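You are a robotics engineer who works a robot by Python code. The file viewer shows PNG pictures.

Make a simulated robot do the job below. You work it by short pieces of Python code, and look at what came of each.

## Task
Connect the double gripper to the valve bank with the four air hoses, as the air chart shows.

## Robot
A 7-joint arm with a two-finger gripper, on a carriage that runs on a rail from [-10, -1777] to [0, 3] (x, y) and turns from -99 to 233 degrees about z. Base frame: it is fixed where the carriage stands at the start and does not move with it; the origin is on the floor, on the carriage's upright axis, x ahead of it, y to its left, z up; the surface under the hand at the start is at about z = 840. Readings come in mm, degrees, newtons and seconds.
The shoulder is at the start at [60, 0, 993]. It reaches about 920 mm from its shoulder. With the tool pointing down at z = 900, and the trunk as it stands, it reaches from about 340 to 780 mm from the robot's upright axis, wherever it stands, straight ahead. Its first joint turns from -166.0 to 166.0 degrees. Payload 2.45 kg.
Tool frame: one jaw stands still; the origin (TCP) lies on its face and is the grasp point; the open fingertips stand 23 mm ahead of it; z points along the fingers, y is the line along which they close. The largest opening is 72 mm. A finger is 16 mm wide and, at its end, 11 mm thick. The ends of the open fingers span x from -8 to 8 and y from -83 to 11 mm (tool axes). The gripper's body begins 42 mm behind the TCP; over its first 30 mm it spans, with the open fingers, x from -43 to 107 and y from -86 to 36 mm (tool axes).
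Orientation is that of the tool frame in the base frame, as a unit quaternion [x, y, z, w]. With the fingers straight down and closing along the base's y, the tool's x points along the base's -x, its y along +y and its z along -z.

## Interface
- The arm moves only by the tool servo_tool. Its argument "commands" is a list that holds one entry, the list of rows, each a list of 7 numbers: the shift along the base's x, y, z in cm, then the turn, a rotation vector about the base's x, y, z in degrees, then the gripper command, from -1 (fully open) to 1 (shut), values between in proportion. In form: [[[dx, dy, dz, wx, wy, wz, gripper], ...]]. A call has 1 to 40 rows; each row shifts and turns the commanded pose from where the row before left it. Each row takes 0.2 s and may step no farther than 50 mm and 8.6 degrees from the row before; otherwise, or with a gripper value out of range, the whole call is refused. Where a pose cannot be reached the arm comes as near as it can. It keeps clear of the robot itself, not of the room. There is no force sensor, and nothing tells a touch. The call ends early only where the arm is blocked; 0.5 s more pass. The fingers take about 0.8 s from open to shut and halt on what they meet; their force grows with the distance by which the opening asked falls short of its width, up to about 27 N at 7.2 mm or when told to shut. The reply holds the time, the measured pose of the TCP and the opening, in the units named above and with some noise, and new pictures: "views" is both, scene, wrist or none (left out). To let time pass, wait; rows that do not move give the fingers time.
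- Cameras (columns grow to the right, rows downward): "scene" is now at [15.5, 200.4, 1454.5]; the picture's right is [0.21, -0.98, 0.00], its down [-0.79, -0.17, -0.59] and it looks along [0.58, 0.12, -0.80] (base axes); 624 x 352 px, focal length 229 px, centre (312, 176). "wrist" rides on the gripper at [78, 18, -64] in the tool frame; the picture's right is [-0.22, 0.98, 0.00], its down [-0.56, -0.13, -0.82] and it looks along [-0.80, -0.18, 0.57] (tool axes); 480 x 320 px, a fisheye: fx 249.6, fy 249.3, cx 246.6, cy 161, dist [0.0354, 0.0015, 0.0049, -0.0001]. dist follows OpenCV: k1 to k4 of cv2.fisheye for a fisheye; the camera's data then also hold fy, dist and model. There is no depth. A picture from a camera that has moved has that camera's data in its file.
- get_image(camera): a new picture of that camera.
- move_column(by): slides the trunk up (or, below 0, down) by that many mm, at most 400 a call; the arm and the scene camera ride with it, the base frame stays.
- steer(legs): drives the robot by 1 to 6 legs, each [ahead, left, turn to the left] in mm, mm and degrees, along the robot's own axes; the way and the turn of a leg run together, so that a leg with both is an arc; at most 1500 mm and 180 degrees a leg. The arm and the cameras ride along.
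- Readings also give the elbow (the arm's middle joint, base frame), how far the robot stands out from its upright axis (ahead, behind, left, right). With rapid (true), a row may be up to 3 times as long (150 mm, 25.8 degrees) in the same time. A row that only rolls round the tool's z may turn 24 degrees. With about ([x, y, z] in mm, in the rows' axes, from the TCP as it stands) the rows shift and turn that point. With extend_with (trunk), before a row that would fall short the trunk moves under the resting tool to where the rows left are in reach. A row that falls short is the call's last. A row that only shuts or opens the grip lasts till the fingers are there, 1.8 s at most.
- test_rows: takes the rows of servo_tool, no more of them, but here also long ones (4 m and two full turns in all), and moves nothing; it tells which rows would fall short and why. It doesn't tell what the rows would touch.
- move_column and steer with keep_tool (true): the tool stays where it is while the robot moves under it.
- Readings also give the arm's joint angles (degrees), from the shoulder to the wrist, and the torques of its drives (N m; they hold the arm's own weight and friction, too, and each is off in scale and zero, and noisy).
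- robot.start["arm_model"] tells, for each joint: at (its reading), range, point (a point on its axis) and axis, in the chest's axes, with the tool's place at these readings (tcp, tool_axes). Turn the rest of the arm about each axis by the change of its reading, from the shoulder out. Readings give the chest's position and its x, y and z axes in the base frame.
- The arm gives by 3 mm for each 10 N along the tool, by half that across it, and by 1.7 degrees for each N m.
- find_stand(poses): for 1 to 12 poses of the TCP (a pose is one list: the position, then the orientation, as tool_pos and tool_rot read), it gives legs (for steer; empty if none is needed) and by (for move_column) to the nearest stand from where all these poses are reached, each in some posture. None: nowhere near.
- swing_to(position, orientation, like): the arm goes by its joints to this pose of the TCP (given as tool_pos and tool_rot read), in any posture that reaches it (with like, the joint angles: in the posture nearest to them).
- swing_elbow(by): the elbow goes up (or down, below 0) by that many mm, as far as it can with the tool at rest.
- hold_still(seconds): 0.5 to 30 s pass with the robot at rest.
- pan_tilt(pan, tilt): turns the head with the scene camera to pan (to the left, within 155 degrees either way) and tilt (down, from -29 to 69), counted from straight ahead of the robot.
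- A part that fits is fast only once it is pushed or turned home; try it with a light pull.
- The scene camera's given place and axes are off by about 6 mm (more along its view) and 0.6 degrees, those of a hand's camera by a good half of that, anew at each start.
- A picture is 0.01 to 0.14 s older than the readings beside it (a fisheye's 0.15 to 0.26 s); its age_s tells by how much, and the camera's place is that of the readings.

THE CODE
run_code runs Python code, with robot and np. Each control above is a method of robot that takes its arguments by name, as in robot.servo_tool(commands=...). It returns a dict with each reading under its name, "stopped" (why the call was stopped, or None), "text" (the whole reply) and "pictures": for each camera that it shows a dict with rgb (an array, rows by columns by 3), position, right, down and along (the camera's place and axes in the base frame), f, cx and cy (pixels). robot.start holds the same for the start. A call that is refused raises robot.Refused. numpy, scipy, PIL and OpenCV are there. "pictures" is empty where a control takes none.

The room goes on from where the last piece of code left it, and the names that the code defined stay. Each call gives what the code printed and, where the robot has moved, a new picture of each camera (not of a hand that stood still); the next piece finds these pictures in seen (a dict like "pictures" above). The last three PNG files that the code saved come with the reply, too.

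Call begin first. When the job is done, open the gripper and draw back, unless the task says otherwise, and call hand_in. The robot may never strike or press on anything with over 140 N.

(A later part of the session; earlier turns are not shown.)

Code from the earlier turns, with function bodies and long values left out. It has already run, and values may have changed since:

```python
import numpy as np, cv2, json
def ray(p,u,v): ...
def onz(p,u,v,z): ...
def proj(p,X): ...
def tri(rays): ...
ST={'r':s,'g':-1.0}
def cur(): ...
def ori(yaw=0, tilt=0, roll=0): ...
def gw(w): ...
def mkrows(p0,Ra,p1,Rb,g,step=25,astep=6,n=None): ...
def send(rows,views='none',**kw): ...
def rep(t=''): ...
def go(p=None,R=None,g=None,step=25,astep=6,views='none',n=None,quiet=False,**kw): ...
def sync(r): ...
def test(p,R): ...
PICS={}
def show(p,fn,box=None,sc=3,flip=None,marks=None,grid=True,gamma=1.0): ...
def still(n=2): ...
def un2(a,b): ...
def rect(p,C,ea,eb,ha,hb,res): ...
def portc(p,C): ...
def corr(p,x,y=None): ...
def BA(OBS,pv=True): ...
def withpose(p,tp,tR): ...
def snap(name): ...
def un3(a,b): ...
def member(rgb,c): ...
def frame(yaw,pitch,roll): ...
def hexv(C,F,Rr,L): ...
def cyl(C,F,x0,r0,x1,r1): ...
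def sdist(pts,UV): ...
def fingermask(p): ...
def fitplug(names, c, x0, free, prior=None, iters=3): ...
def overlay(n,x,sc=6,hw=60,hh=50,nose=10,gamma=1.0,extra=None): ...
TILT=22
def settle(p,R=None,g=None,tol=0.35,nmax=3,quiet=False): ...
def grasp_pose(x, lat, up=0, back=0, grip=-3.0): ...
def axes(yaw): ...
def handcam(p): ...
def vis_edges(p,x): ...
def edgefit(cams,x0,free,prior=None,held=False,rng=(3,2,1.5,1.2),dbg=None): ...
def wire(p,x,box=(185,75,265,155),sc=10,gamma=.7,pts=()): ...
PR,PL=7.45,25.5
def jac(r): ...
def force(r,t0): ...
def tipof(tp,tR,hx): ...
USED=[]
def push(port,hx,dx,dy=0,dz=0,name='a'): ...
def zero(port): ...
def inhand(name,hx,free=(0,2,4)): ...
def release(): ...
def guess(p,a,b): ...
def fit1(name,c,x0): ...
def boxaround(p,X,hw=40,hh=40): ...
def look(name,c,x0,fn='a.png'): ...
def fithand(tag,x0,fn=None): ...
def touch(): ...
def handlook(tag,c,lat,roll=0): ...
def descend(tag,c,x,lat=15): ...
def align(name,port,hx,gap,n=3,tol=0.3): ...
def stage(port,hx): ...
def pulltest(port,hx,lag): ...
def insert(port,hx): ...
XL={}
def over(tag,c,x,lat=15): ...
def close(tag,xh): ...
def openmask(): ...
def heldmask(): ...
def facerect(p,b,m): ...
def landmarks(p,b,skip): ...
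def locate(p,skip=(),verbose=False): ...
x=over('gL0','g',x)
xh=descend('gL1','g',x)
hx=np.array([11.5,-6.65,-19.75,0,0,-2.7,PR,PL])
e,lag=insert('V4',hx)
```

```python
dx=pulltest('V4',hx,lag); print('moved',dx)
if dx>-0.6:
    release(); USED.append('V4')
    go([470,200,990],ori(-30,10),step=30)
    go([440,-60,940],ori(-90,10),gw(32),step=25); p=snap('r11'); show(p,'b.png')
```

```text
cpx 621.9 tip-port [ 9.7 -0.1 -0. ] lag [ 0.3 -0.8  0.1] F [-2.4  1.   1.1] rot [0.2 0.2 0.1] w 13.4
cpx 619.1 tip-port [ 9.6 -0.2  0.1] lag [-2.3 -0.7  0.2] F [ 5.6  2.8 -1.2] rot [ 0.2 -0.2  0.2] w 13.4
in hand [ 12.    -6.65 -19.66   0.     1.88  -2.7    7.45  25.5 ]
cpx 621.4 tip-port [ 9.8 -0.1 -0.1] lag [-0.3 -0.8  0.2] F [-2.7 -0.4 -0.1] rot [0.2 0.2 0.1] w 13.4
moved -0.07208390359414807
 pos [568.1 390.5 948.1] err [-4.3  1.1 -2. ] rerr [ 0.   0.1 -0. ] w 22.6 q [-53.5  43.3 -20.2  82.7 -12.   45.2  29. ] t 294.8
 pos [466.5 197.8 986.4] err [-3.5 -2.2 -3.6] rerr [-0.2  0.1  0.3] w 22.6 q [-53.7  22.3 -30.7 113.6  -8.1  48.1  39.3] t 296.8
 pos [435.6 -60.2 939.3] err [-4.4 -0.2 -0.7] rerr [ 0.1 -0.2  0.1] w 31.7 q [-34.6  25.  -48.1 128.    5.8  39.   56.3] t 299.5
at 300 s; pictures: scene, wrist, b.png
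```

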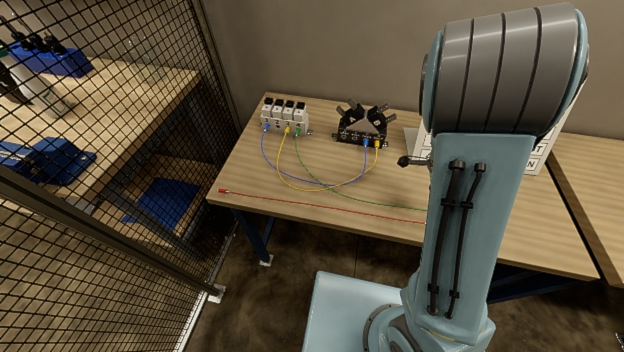

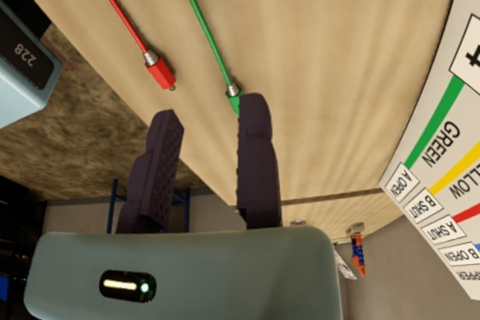

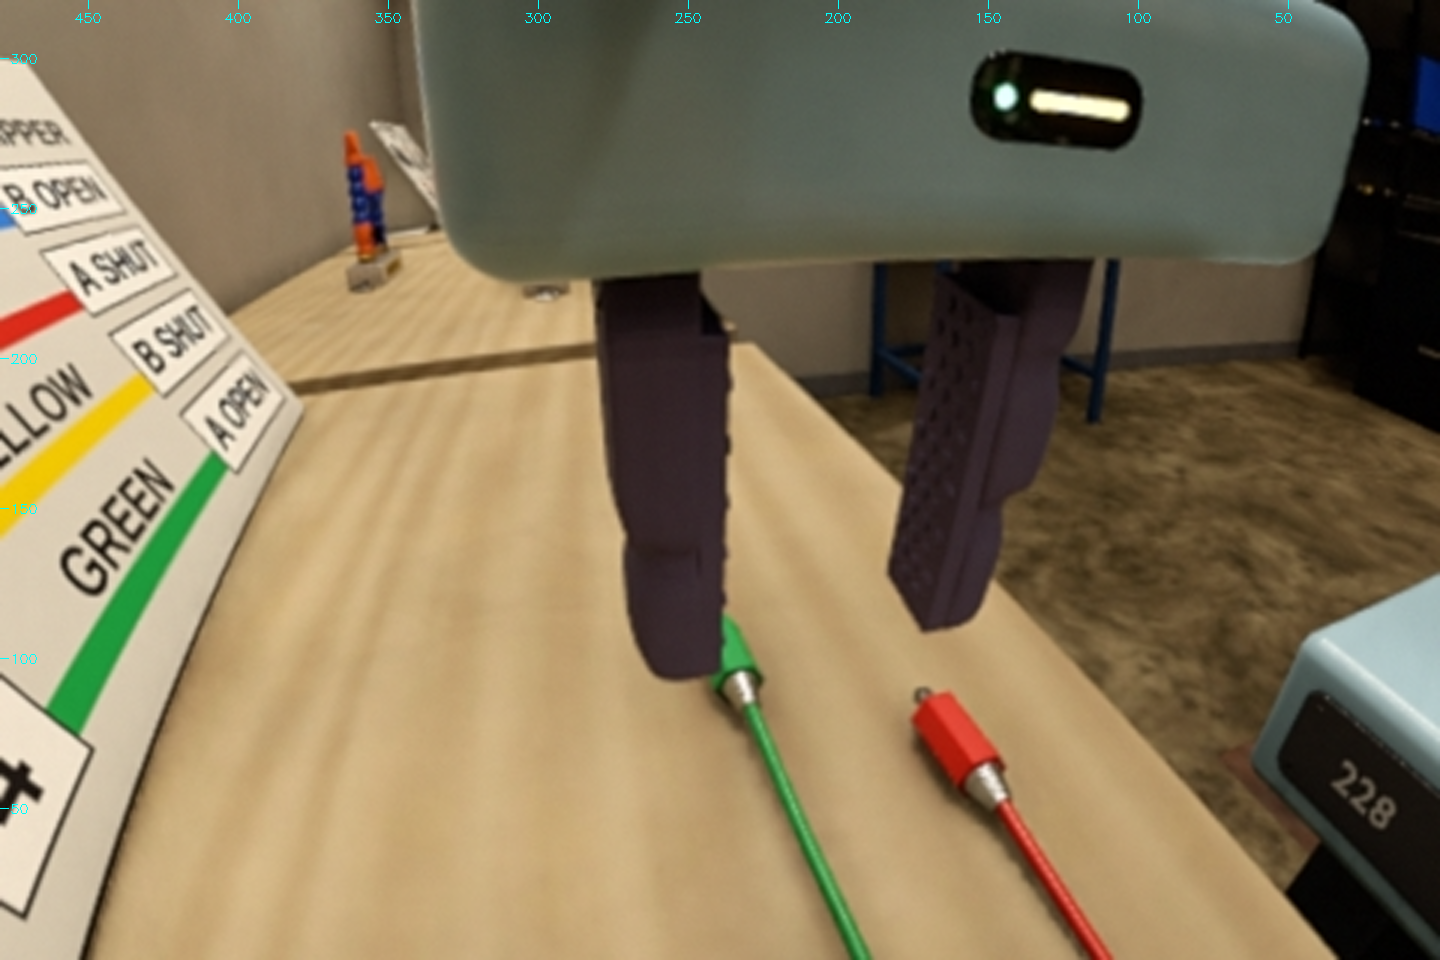

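```python
x0=guess(PICS['r11'],(730,650),(748,708)); print(x0)
go(ST['cp']+[15,-20,-15]); x0[3]=-87
x=look('gRa','g',x0,'b.png'); x[5]=0
x=over('gR0','g',x)
xh=descend('gR1','g',x)
```

```text
[ 414.8 -145.3  846.5  -93.2    0.     0.     7.5   25.5]
 pos [450.9 -80.6 922.3] err [-4.1 -0.6 -2.7] rerr [ 0.  -0.2  0.4] w 31.7 q [-28.   28.4 -44.4 125.6   9.   37.4  52. ] t 300.6
gRa g [ 415.8  -140.73  -87.03] 0.18 edge [ 415.87 -140.4   -88.08    1.06] 0.19 96
[ 430.4 -124.7  895.3] every row is in reach
 pos [ 430.7 -124.3  895.1] err [-3.8 -0.3 -2.8] rerr [ 0.1 -0.   0.1] w 31.7 q [-30.4  34.4 -49.9 131.1   7.5  22.7  57.4] t 302.6
gR0 g [ 416.67 -140.41  -88.03] 0.2 edge [ 416.82 -139.94  -88.28    2.28] 0.22 156
  touch [(np.float64(869.8), np.float64(1.1)), (np.float64(868.8), np.float64(1.6)), (np.float64(867.8), np.float64(2.0)), (np.float64(866.8), np.float64(0.6)), (np.float64(865.8), np.float64(0.7)), (np.float64(864.8), np.float64(8.5))] z 865.0
in hand frame [  7.73 -14.57 -18.7   -0.98   0.     0.57   7.45  25.5 ] 0.38 134
at 311 s; pictures: scene, wrist, b.png, c.png, a.png
```

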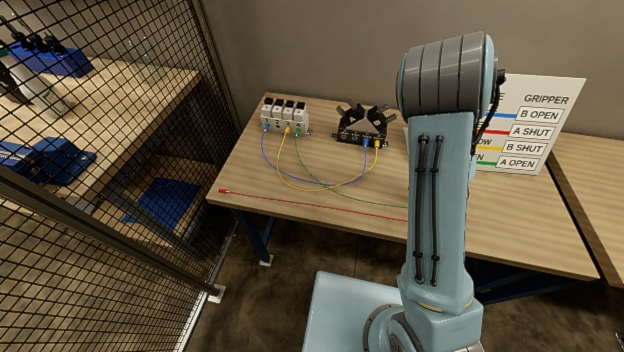

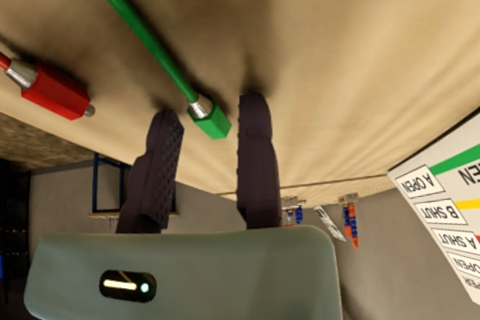

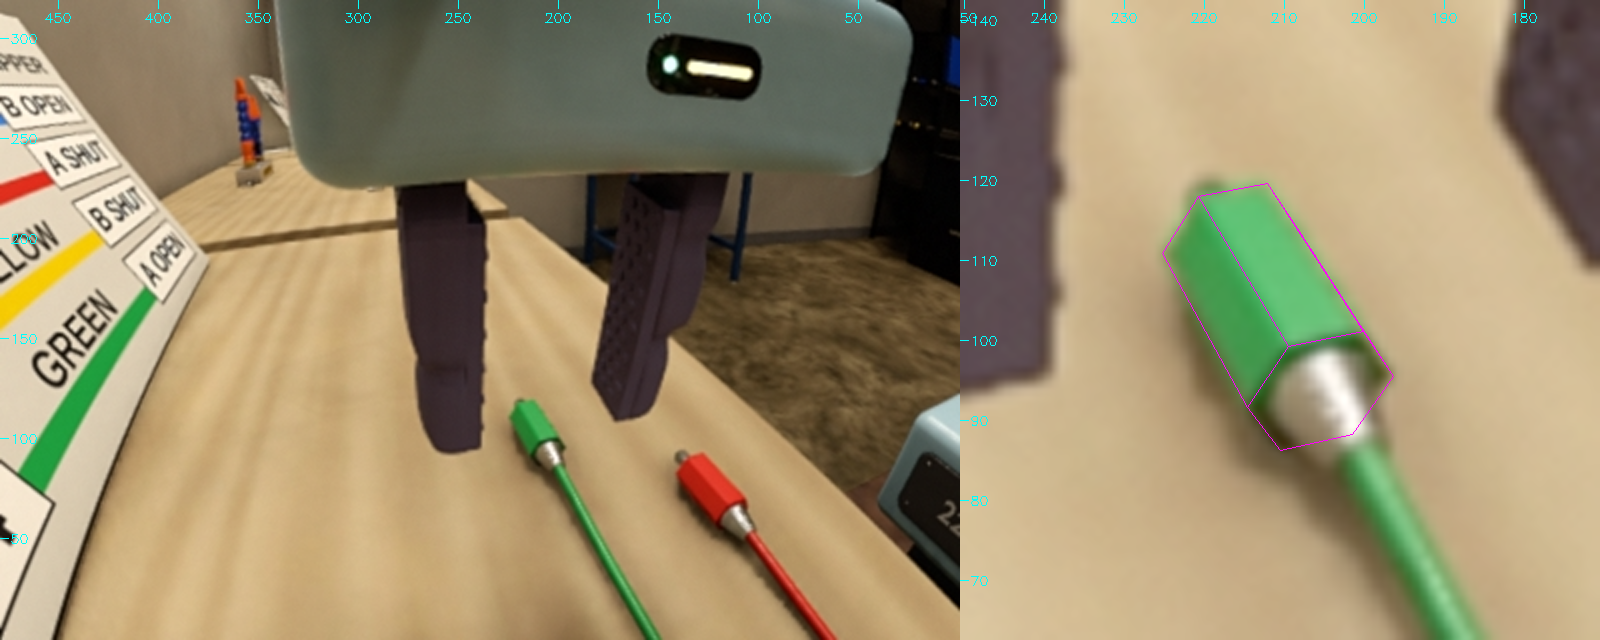

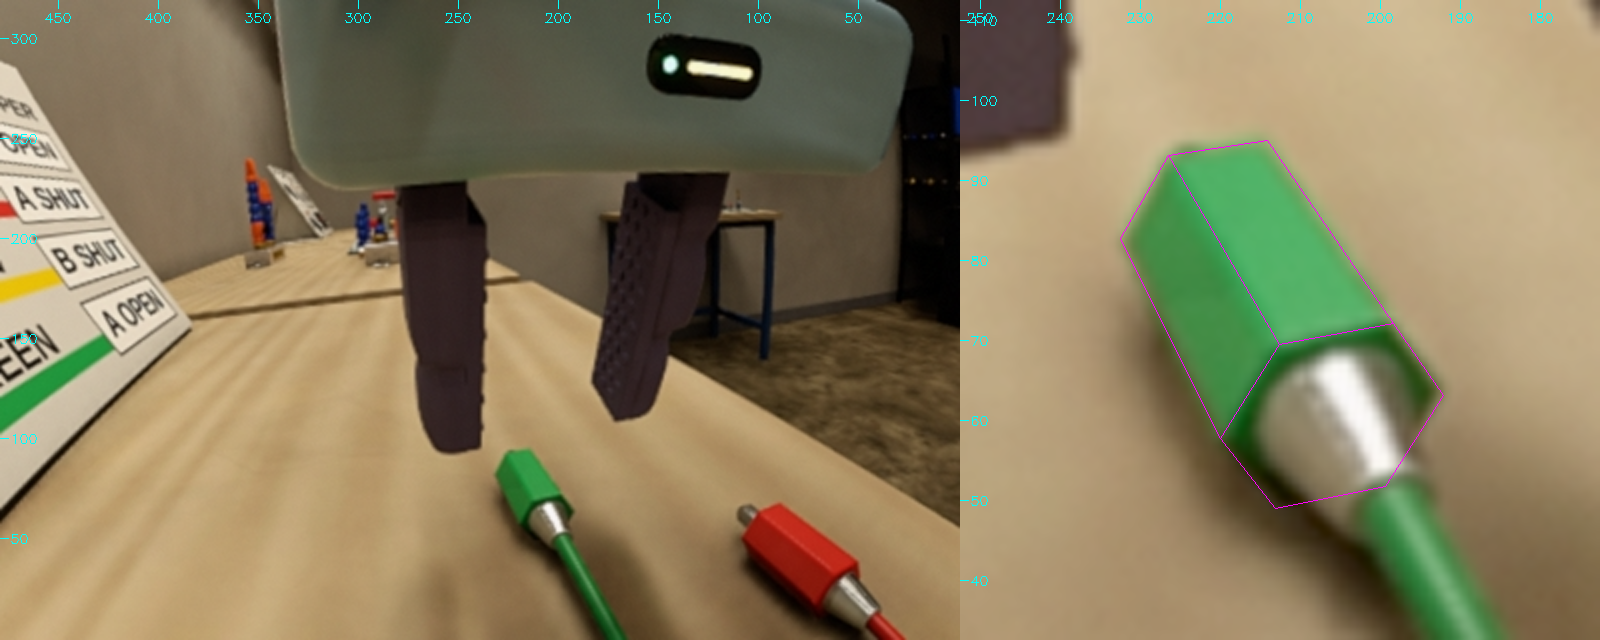

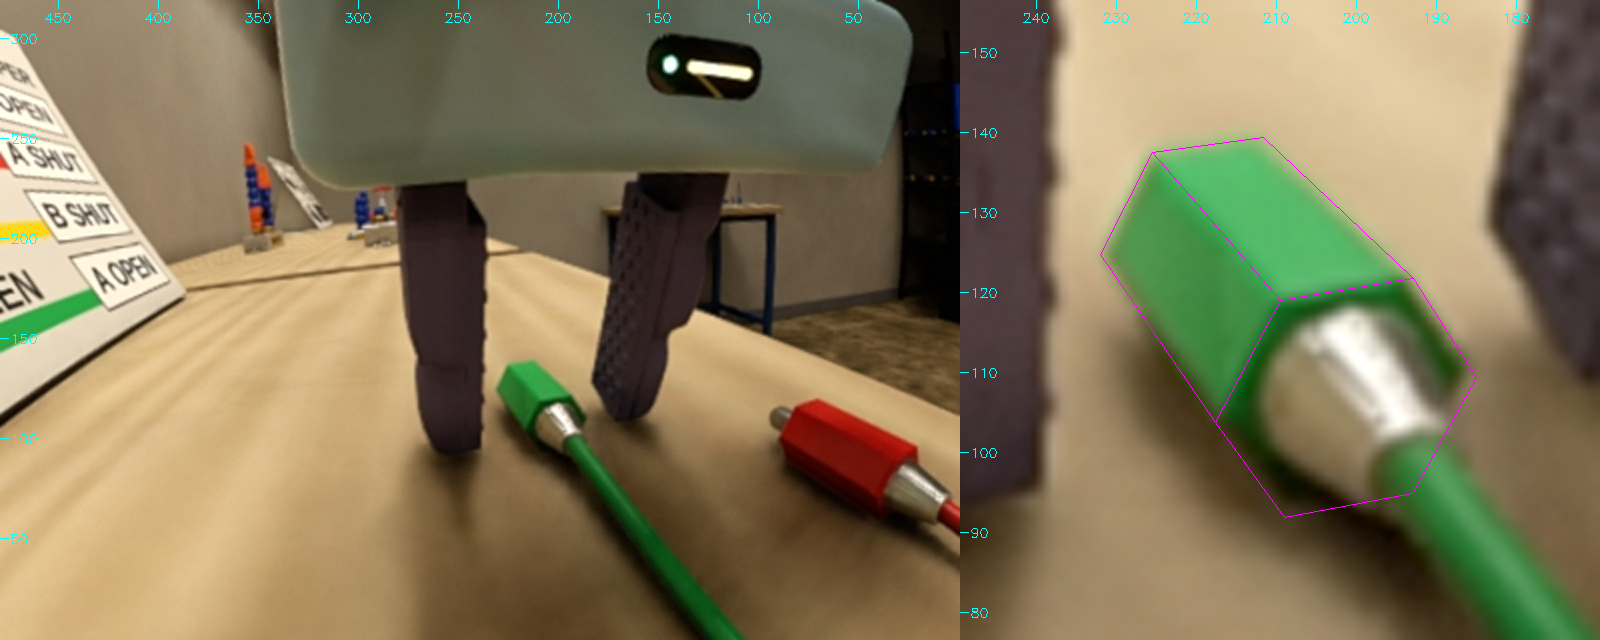

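```python
with np.printoptions(precision=2): print(*edgefit([PICS['h']],xh,[0,1,2,3,5],rng=(2,1.5,1.2)))
go(ST['cp']+[0,0,-1],quiet=True); xh=handlook('gR1','g',15)
hx=close('gR2',xh)
if 12.5<PICS['gR2']['w']<15.5:
    go(ST['cp']+[15,15,70],step=10); p=snap('gR3')
    go([510,20,950],ori(-55,TILT),step=14,astep=5)
    go([555,140,945],ori(-15,TILT),step=12,astep=5)
    go([570,218,925],ori(0,TILT),step=12,astep=5); still(1); p=snap('gR4')
    h3=fithand('gR3',np.r_[10.5,-p['w']/2,-19.2,0,0,hx[5:]])
    h4=fithand('gR4',np.r_[10.5,-p['w']/2,-19.2,0,0,hx[5:]],'a.png')
```

```text
[ 12.1  -15.9  -20.58  -0.18   0.     0.76   7.45  25.5 ] 0.1931358185475419 156
in hand frame [  9.73 -15.17 -18.7   -0.57   0.     0.68   7.45  25.5 ] 0.27 133
width 13.6
held [ 10.38  -6.71 -19.84   0.     0.28  -3.07   7.45  25.5 ] 0.36 65
 pos [ 441.9 -116.2  935.7] err [-1.1 -0.9 -1.5] rerr [-0.   0.  -0.2] w 13.6 q [-37.   31.7 -56.7 127.4   2.2  32.7  57.7] t 317.7
 pos [506.9  21.6 949.9] err [-3.1  1.6 -0.1] rerr [0.3 0.1 0.2] w 13.6 q [-46.9  29.5 -46.9 120.6  -3.4  31.6  48.9] t 320.7
 pos [553.4 139.9 943.6] err [-1.6 -0.1 -1.4] rerr [ 0.  -0.2  0.3] w 13.6 q [-40.1  29.2 -26.  113.3  -5.4  24.6  26.9] t 323.4
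 pos [566.8 218.  923. ] err [-3.2  0.  -2. ] rerr [0.1 0.2 0. ] w 13.6 q [-38.5  33.7 -16.8 106.8  -5.8  24.1  19.6] t 325.1
held [ 10.91  -6.73 -19.91   0.     0.22  -3.21   7.45  25.5 ] 0.31 73
held [ 12.32  -6.75 -19.59   0.     0.61  -3.76   7.45  25.5 ] 0.32 56
at 326 s; pictures: scene, wrist, b.png, a.png
```

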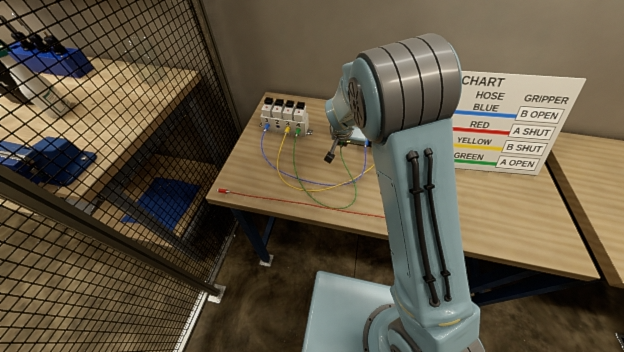

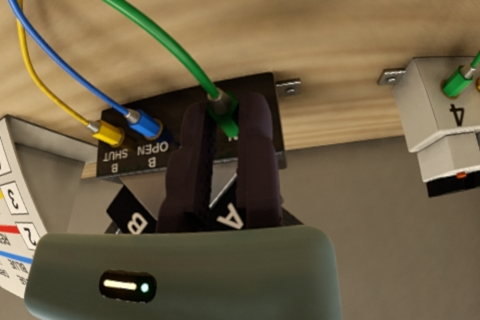

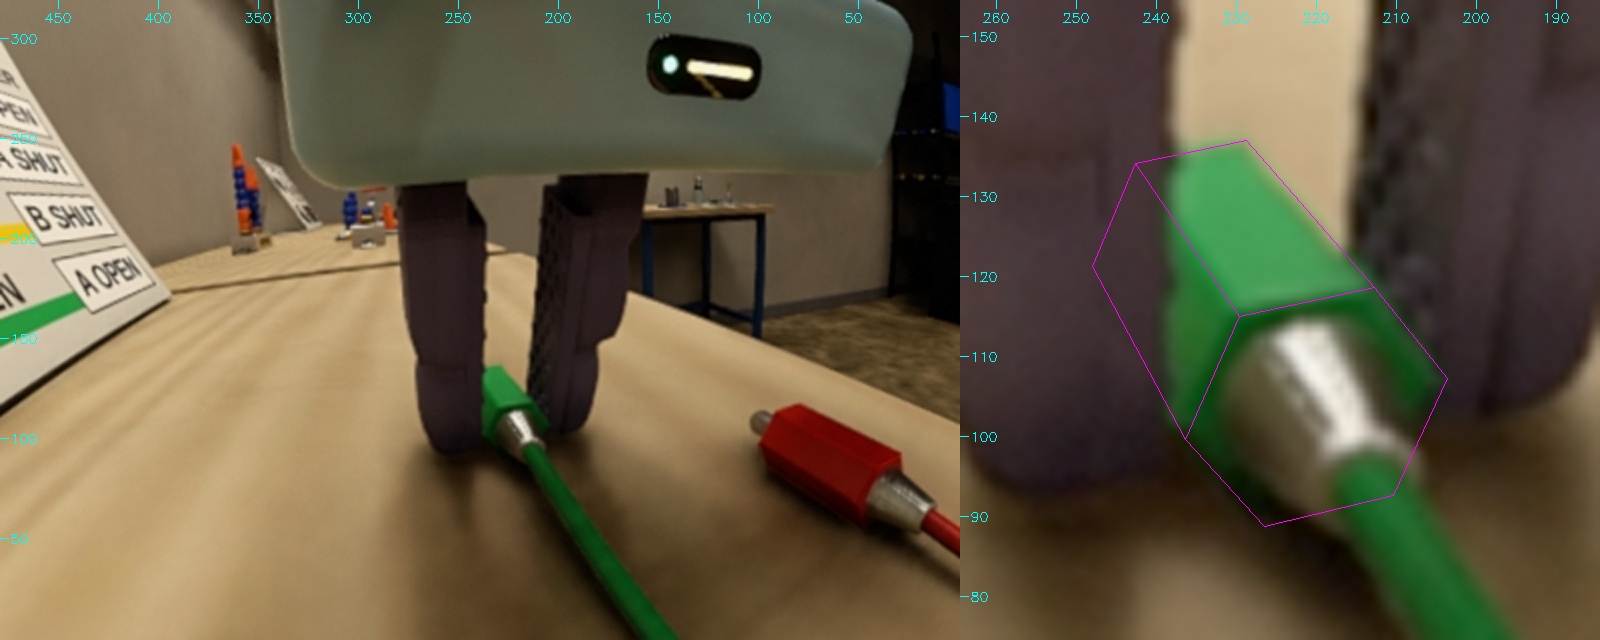

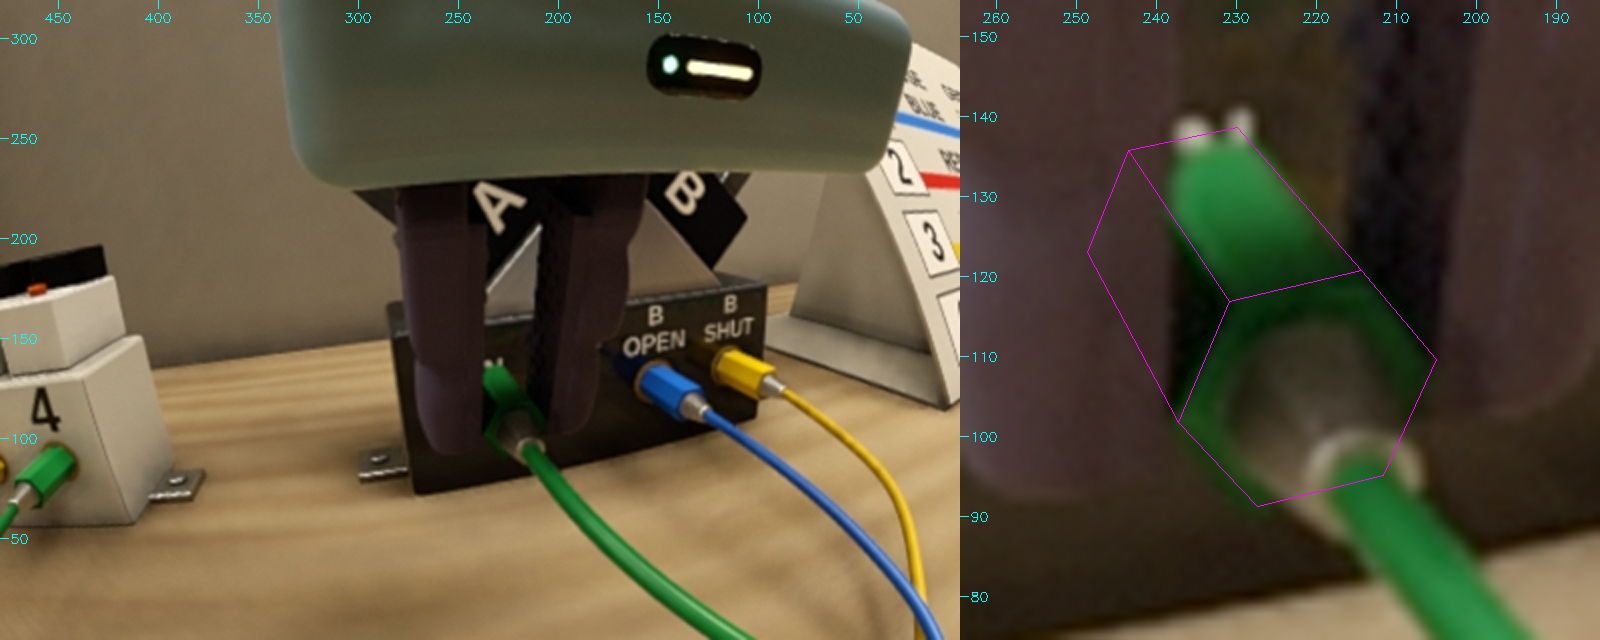

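```python
hx=np.array([11.0,-6.75,-19.9,0,0,-3.2,PR,PL])
go([588,217,902],step=8)
stage('G1',hx); show(PICS['a'],'a.png',sc=2)
e,lag=insert('G1',hx)
show(PICS['a'],'b.png',(90,60,320,220),5,gamma=.7)
```

```text
pos [585.7 215.6 900.9] err [-2.3 -1.4 -1.1] rerr [0.2 0.2 0. ] w 13.6 q [-36.1  37.4 -15.3 104.4  -4.7  22.3  19. ] t 327.0
 pos [598.1 216.9 891.9] err [-3.8  0.  -2.5] rerr [0.2 0.3 0. ] w 13.6 q [-34.8  39.3 -14.6 102.   -4.6  22.7  18.3] t 327.9
  marks ['txt3', 'txt4'] corr [-0.23 -0.61  0.33  0.01 -0.   -0.01] cost 0.3
tip-port [-9.75  0.92 -1.05] cp [601.87 216.88 894.41] rot [0.32 0.21 0.17]
  marks ['txt3', 'txt4'] corr [-0.58 -0.57  0.59 -0.02 -0.   -0.02] cost 0.5
tip-port [-1.91 -0.56  0.02] cp [608.62 215.71 895.46] rot [0.29 0.21 0.15]
  marks ['txt3', 'txt4'] corr [-1.1  -0.68 -0.25 -0.    0.   -0.04] cost 0.9
tip-port [-3.43  0.13 -0.22] cp [607.53 216.02 895.44] rot [0.32 0.21 0.14]
  marks ['txt3', 'txt4'] corr [-0.08  0.04  1.03 -0.03 -0.01 -0.01] cost 0.6
tip-port [-3.5  -0.35  0.17] cp [607.95 215.65 895.67] rot [0.28 0.2  0.17]
cpx 609.5 tip-port [-1.  -0.4  0.1] lag [-1.1 -0.   0. ] F [-0.3 -0.1  0.1] rot [0.3 0.2 0. ] w 13.6
cpx 611.0 tip-port [ 0.2 -0.1  0.1] lag [-0.8 -0.4  0. ] F [-1.6 -0.6  0.2] rot [ 0.2  0.3 -0. ] w 13.6
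cpx 612.5 tip-port [0.8 0.  0.2] lag [ 0.1 -0.5 -0.1] F [-2.8 -0.9 -0.3] rot [ 0.2  0.3 -0.1] w 13.6
cpx 614.0 tip-port [1.9 0.1 0.1] lag [ 0.5 -0.5 -0.1] F [-3.4  0.2 -1.5] rot [ 0.3  0.4 -0. ] w 13.6
cpx 615.5 tip-port [ 2.8 -0.1  0.2] lag [ 1.1 -0.3 -0.1] F [-6.8 -0.3 -0.7] rot [0.3 0.4 0.1] w 13.6
cpx 617.0 tip-port [ 3.4 -0.   0.2] lag [ 1.9 -0.5 -0.3] F [-8.  -0.7 -2.8] rot [ 0.3  0.7 -0.1] w 13.6
cpx 618.5 tip-port [ 4.  -0.   0.1] lag [ 2.8 -0.4 -0.2] F [-10.1   0.3  -1.3] rot [0.3 0.7 0. ] w 13.6
cpx 620.0 tip-port [ 4.8 -0.1  0.1] lag [ 3.4 -0.4 -0.4] F [-12.7  -0.1  -0.7] rot [ 0.3  0.9 -0.1] w 13.6
cpx 621.5 tip-port [ 7.4 -0.  -0. ] lag [ 2.4 -0.5 -0.1] F [-10.4   0.4  -0.6] rot [0.2 0.7 0. ] w 13.6
cpx 623.0 tip-port [ 8.6 -0.4  0.1] lag [ 2.7 -0.2 -0.1] F [-10.9   0.6  -0.6] rot [-0.   0.7 -0. ] w 13.6
cpx 624.5 tip-port [ 9.1 -0.2  0.1] lag [ 3.7 -0.4 -0.2] F [-13.5  -0.2  -0.8] rot [-0.   0.7 -0.1] w 13.6
cpx 626.0 tip-port [ 9.3 -0.3 -0.1] lag [ 5.  -0.5  0. ] F [-18.4  -1.3  -0.4] rot [-0.2  0.7 -0.3] w 13.6
cpx 627.5 tip-port [ 9.1 -0.2 -0. ] lag [ 6.5 -0.6 -0.2] F [-20.7  -1.7  -2.8] rot [-0.2  1.  -0.3] w 13.6
bottomed
in hand [ 12.15  -6.75 -19.9    0.     0.85  -3.2    7.45  25.5 ]
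at 342 s; pictures: scene, wrist, a.png, b.png
```

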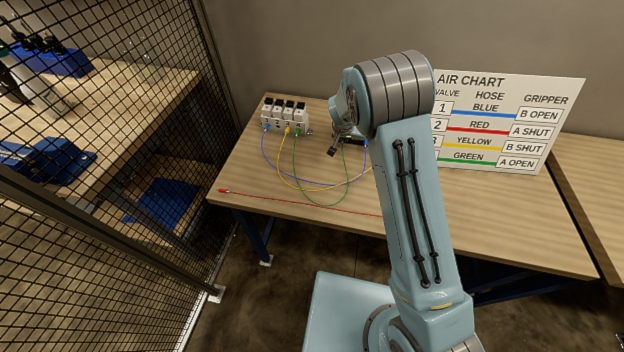

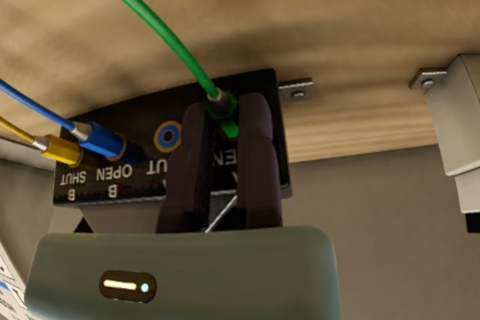

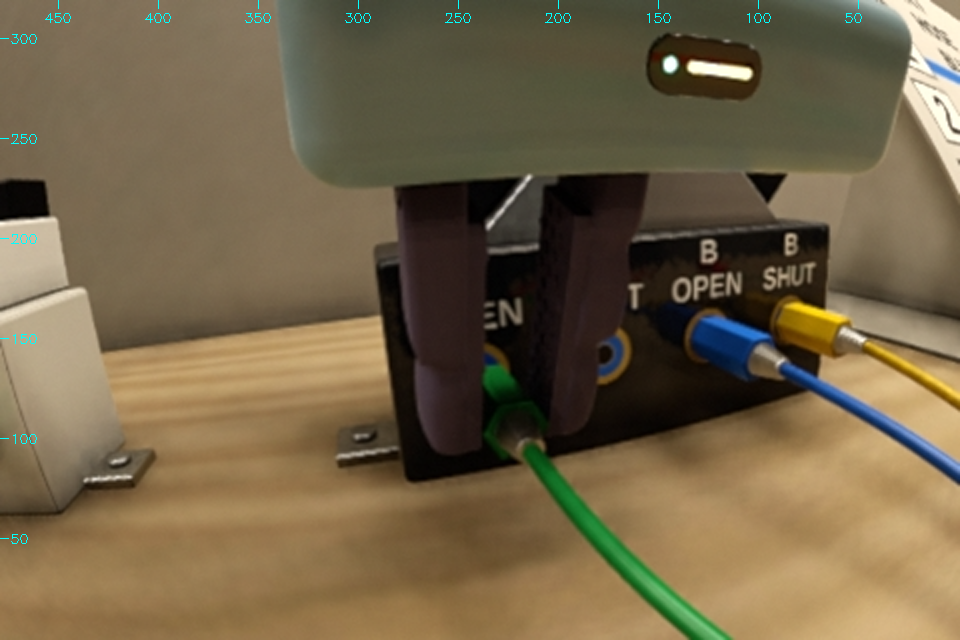

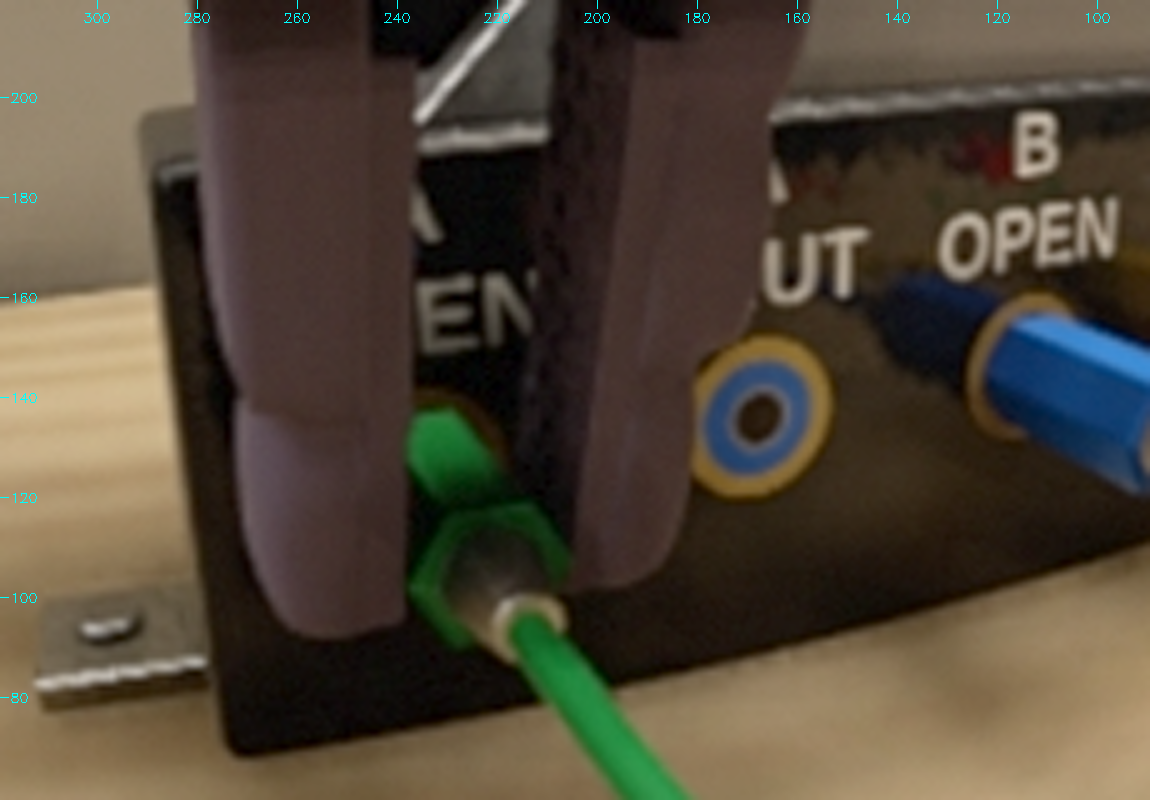

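```python
dx=pulltest('G1',hx,lag); print('moved',dx)
if dx>-0.6:
    release(); USED.append('G1')
    go([430,280,1030],ori(0,-18),step=30); p=snap('r12'); show(p,'a.png')
    go([325,490,925],ori(92,12),gw(32),step=25)
    x=look('rLa','r',XL['r'],'b.png')
```

```text
cpx 620.9 tip-port [ 9.1 -0.2  0. ] lag [ 0.3 -0.4  0. ] F [-5.5  0.2 -1.9] rot [-0.1  0.4 -0. ] w 13.6
cpx 618.2 tip-port [ 9.4 -0.3  0. ] lag [-2.7 -0.4  0.2] F [-0.7 -0.2 -1.1] rot [-0.1  0.1 -0.1] w 13.6
in hand [ 12.34  -6.75 -19.99   0.     0.83  -3.2    7.45  25.5 ]
cpx 620.9 tip-port [ 9.3 -0.3  0.1] lag [ 0.1 -0.4  0.2] F [-3.6 -0.8 -0.3] rot [-0.1  0.1 -0.1] w 13.6
moved 0.33620720512601565
 pos [569.  218.6 949.1] err [-2.9 -0.5 -1.6] rerr [-0.1  0.1 -0.2] w 22.4 q [-39.3  31.6 -17.7 105.2  -7.8  28.4  19.1] t 348.0
 pos [ 427.9  281.1 1029.4] err [-2.1  1.1 -0.6] rerr [-0.2  0.1  0. ] w 22.4 q [-38.   26.2  -6.4  95.7 -13.3  88.4   0.8] t 349.9
 pos [321.4 489.8 922.5] err [-3.6 -0.2 -2.5] rerr [-0.1  0.  -0. ] w 31.5 q [-47.9  36.5  17.3  99.4 -17.7  40.8 -36. ] t 353.9
rLa r [344.59 550.88  92.52] 0.17 edge [344.66 549.82  92.54   2.24] 0.38 106
at 354 s; pictures: scene, wrist, a.png, b.png
```

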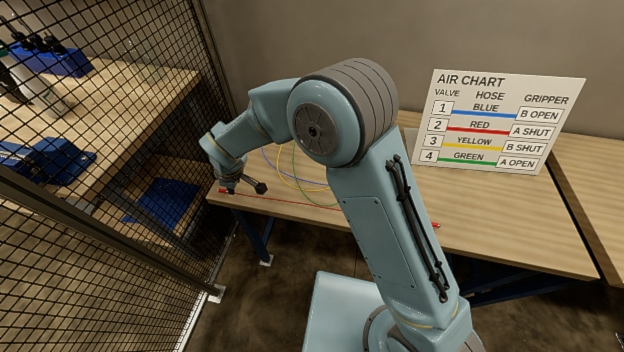

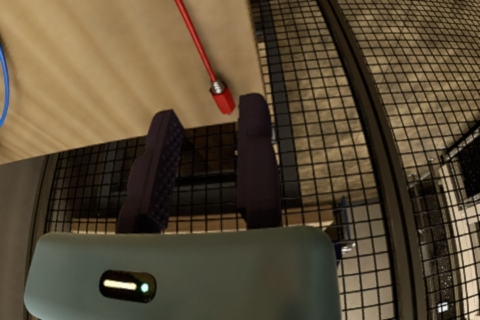

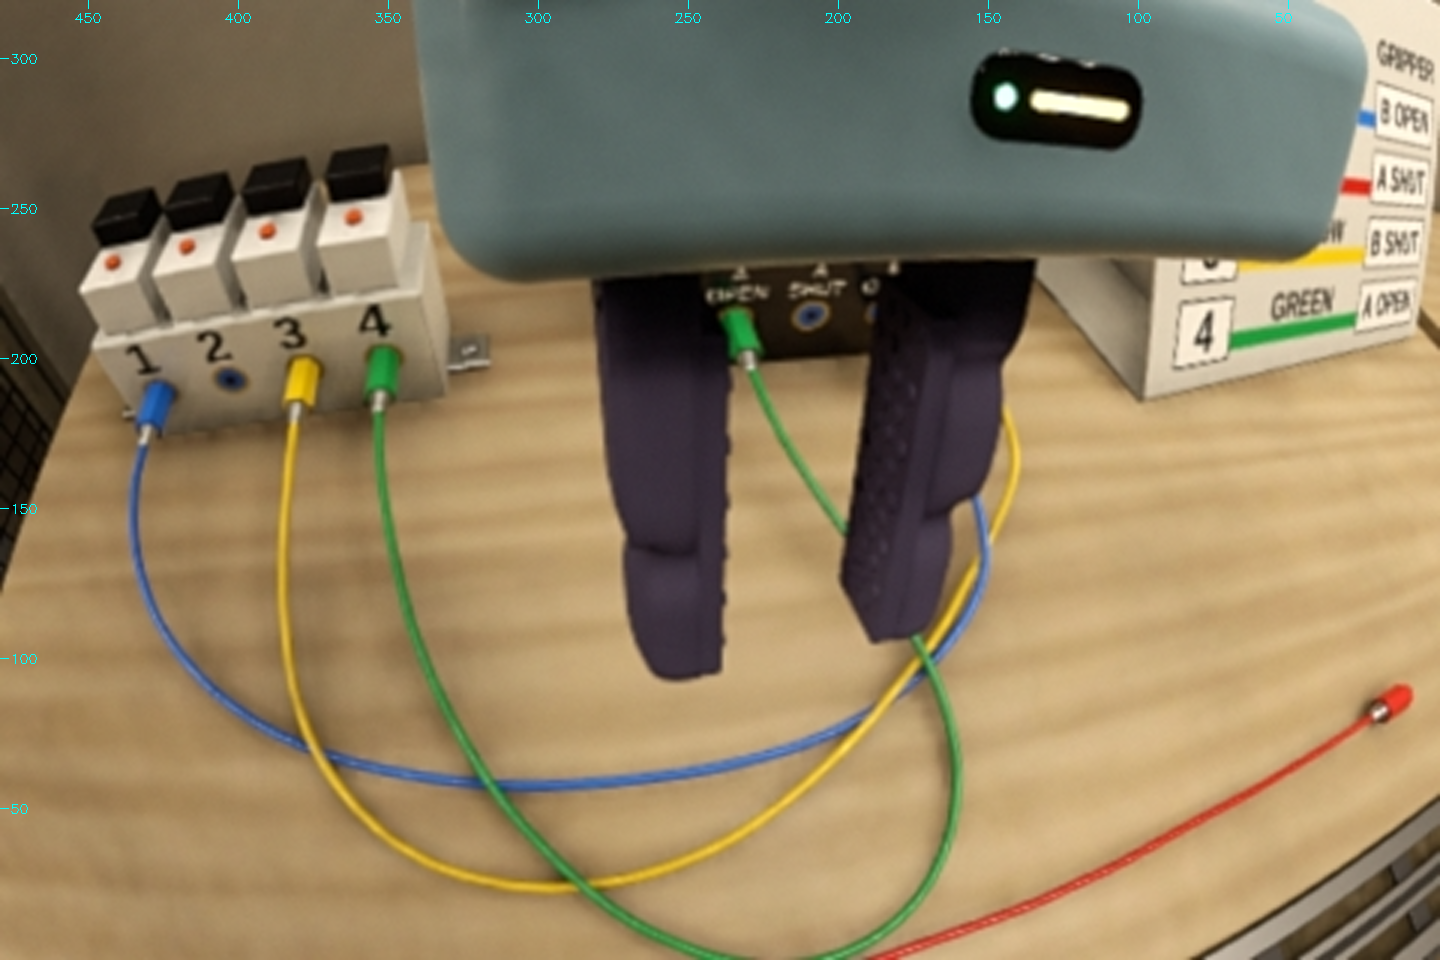

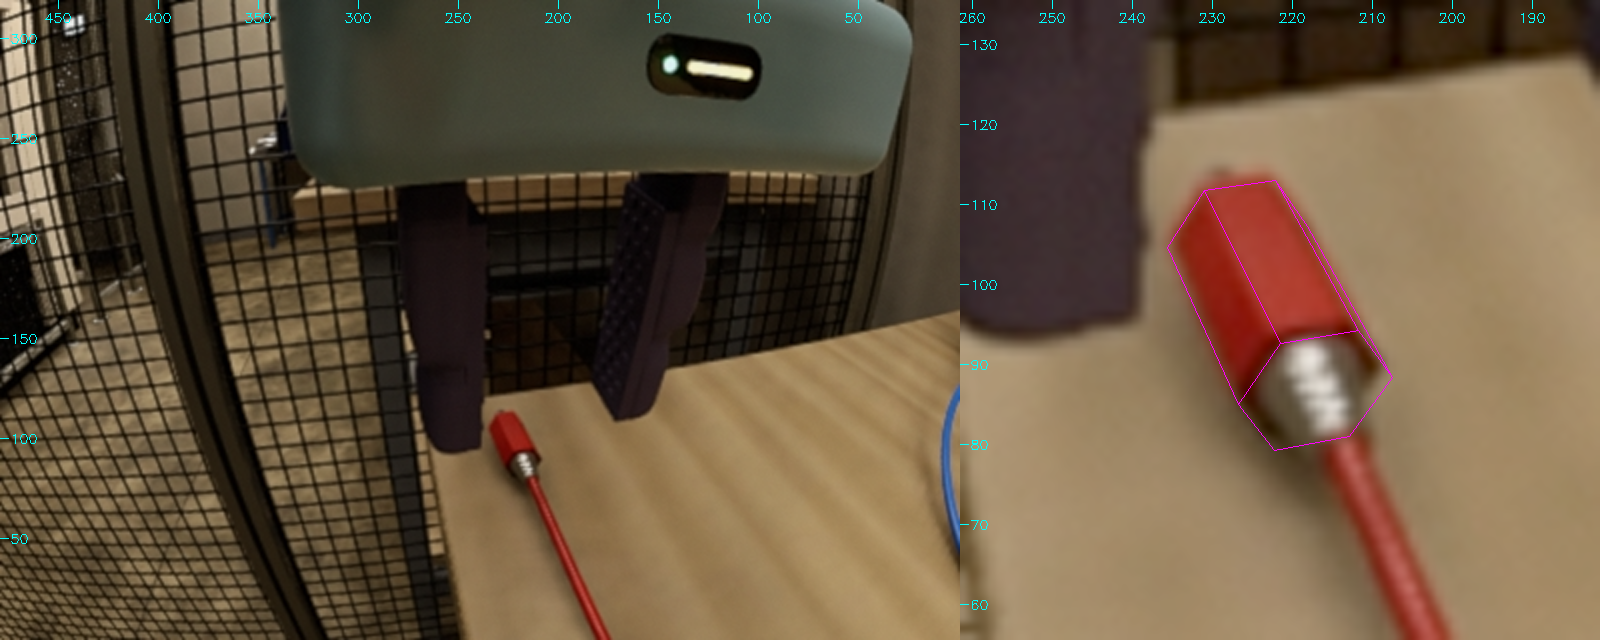

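```python
x[5]=0
x=over('rL0','r',x)
xh=descend('rL1','r',x)
with np.printoptions(precision=2): print(*edgefit([PICS['h']],xh,[0,1,2,3,5],rng=(2,1.5,1.2)))
```

```text
[330.3 534.  895.3] every row is in reach
 pos [329.8 534.8 893.6] err [-4.2  0.9 -4.5] rerr [ 0.  -0.   0.1] w 31.5 q [-45.4  42.4  21.4  97.  -13.   27.8 -35.5] t 355.7
rL0 r [344.88 551.45  91.74] 0.17 edge [344.85 551.57  91.58   0.2 ] 0.31 148
  touch [(np.float64(871.2), np.float64(0.7)), (np.float64(870.2), np.float64(0.4)), (np.float64(869.2), np.float64(0.4)), (np.float64(868.2), np.float64(0.6)), (np.float64(867.2), np.float64(0.7)), (np.float64(866.2), np.float64(3.7)), (np.float64(865.2), np.float64(5.9))] z 864.4
in hand frame [ 11.71 -14.9  -18.7   -0.32   0.    -1.24   7.45  25.5 ] 0.21 120
[ 12.21 -15.04 -18.93  -0.17   0.    -0.94   7.45  25.5 ] 0.19575863162714796 118
at 365 s; pictures: scene, wrist, c.png, a.png
```

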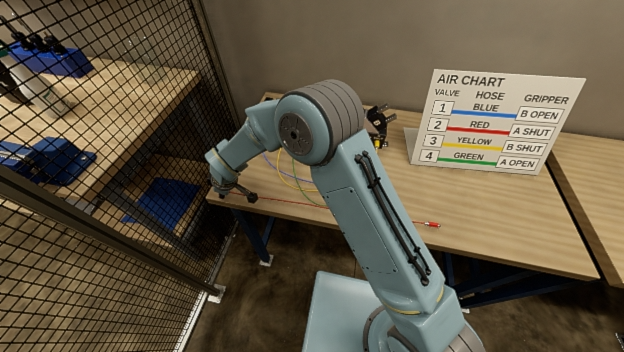

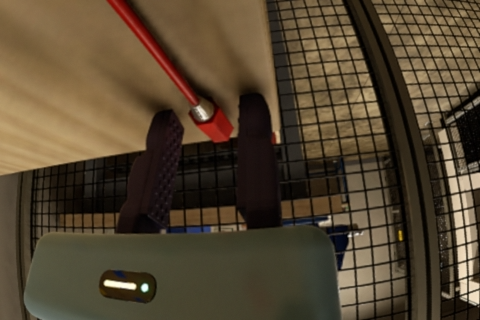

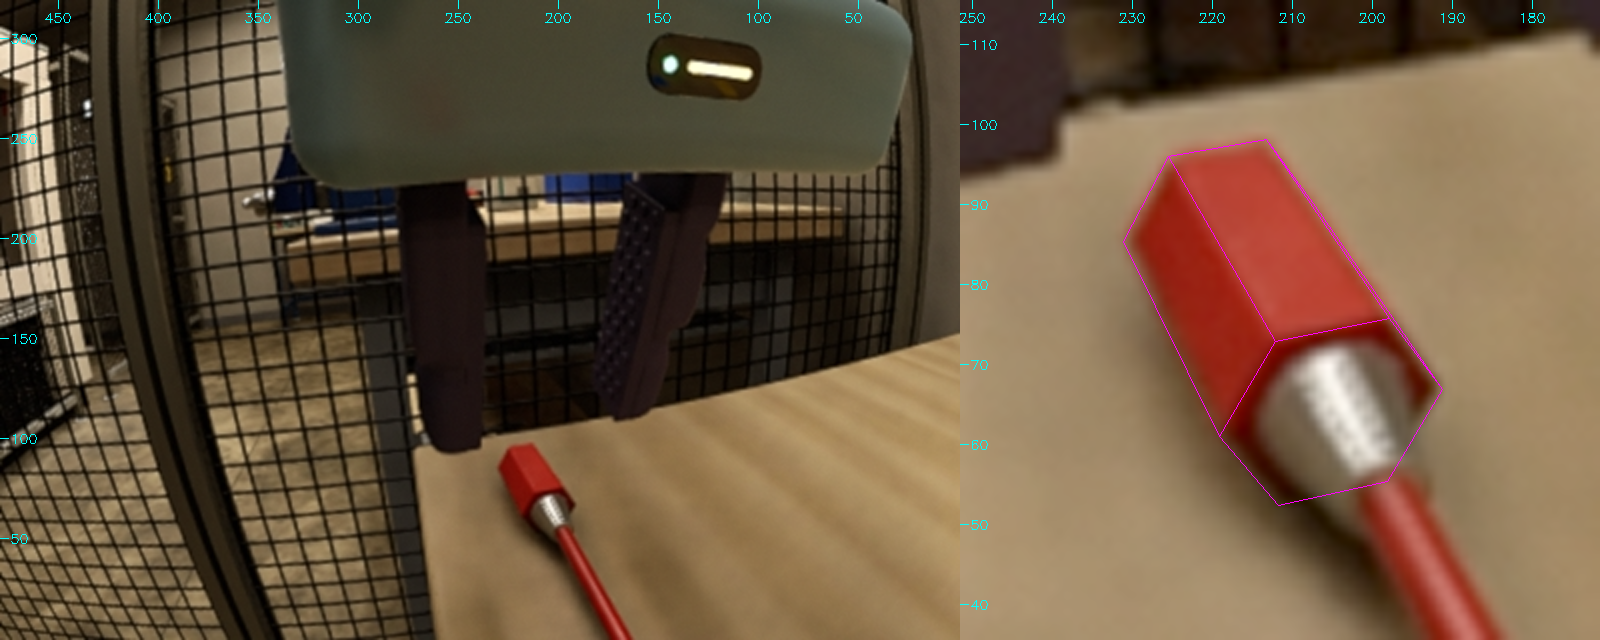

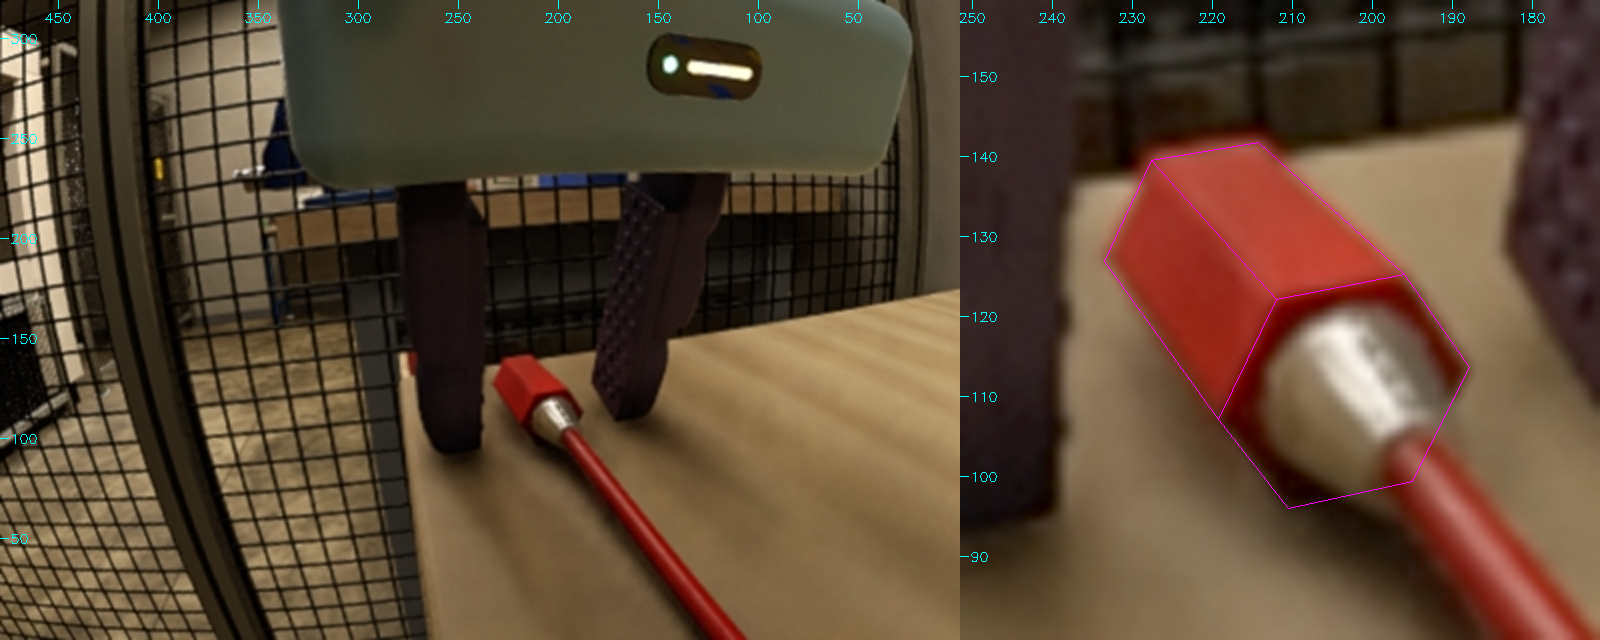

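```python
hx=close('rL2',xh)
if 12.5<PICS['rL2']['w']<15.5:
    go(ST['cp']+[10,0,95],step=10); p=snap('rL3')
    go([480,540,965],ori(65,TILT),step=12,astep=5)
    go([545,495,950],ori(25,TILT),step=12,astep=5)
    go([570,467,925],ori(0,TILT),step=10,astep=5); still(1); p=snap('rL4')
    h3=fithand('rL3',np.r_[10.5,-p['w']/2,-19.2,0,0,hx[5:]])
    h4=fithand('rL4',np.r_[10.5,-p['w']/2,-19.2,0,0,hx[5:]],'a.png')
```

```text
width 13.5
held [  9.62  -6.65 -19.8    0.     0.54  -3.86   7.45  25.5 ] 0.29 78
 pos [348.3 543.6 959.8] err [-2.5 -0.4 -3.1] rerr [-0.1 -0.1  0. ] w 13.5 q [-45.3  38.5  20.9  89.9 -13.2  40.  -39.8] t 370.8
 pos [474.1 536.9 962.6] err [-5.9 -3.1 -2.4] rerr [-0.1 -0.   0. ] w 13.5 q [-46.   44.8   8.8  74.5 -13.6  46.1 -25. ] t 373.7
 pos [539.6 493.7 945.6] err [-5.4 -1.3 -4.4] rerr [0.  0.3 0.1] w 13.5 q [-54.   47.8 -11.4  71.5 -12.2  47.7  10.1] t 375.8
 pos [564.8 466.8 921.8] err [-5.2 -0.2 -3.2] rerr [-0.   0.3  0.2] w 13.5 q [-57.9  52.8 -22.3  68.5 -11.2  53.   30.5] t 377.2
held [  9.32  -6.67 -19.68   0.     0.55  -3.58   7.45  25.5 ] 0.25 72
held [  9.62  -6.64 -19.91   0.    -0.67  -2.7    7.45  25.5 ] 0.32 82
at 378 s; pictures: scene, wrist, b.png, a.png
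```

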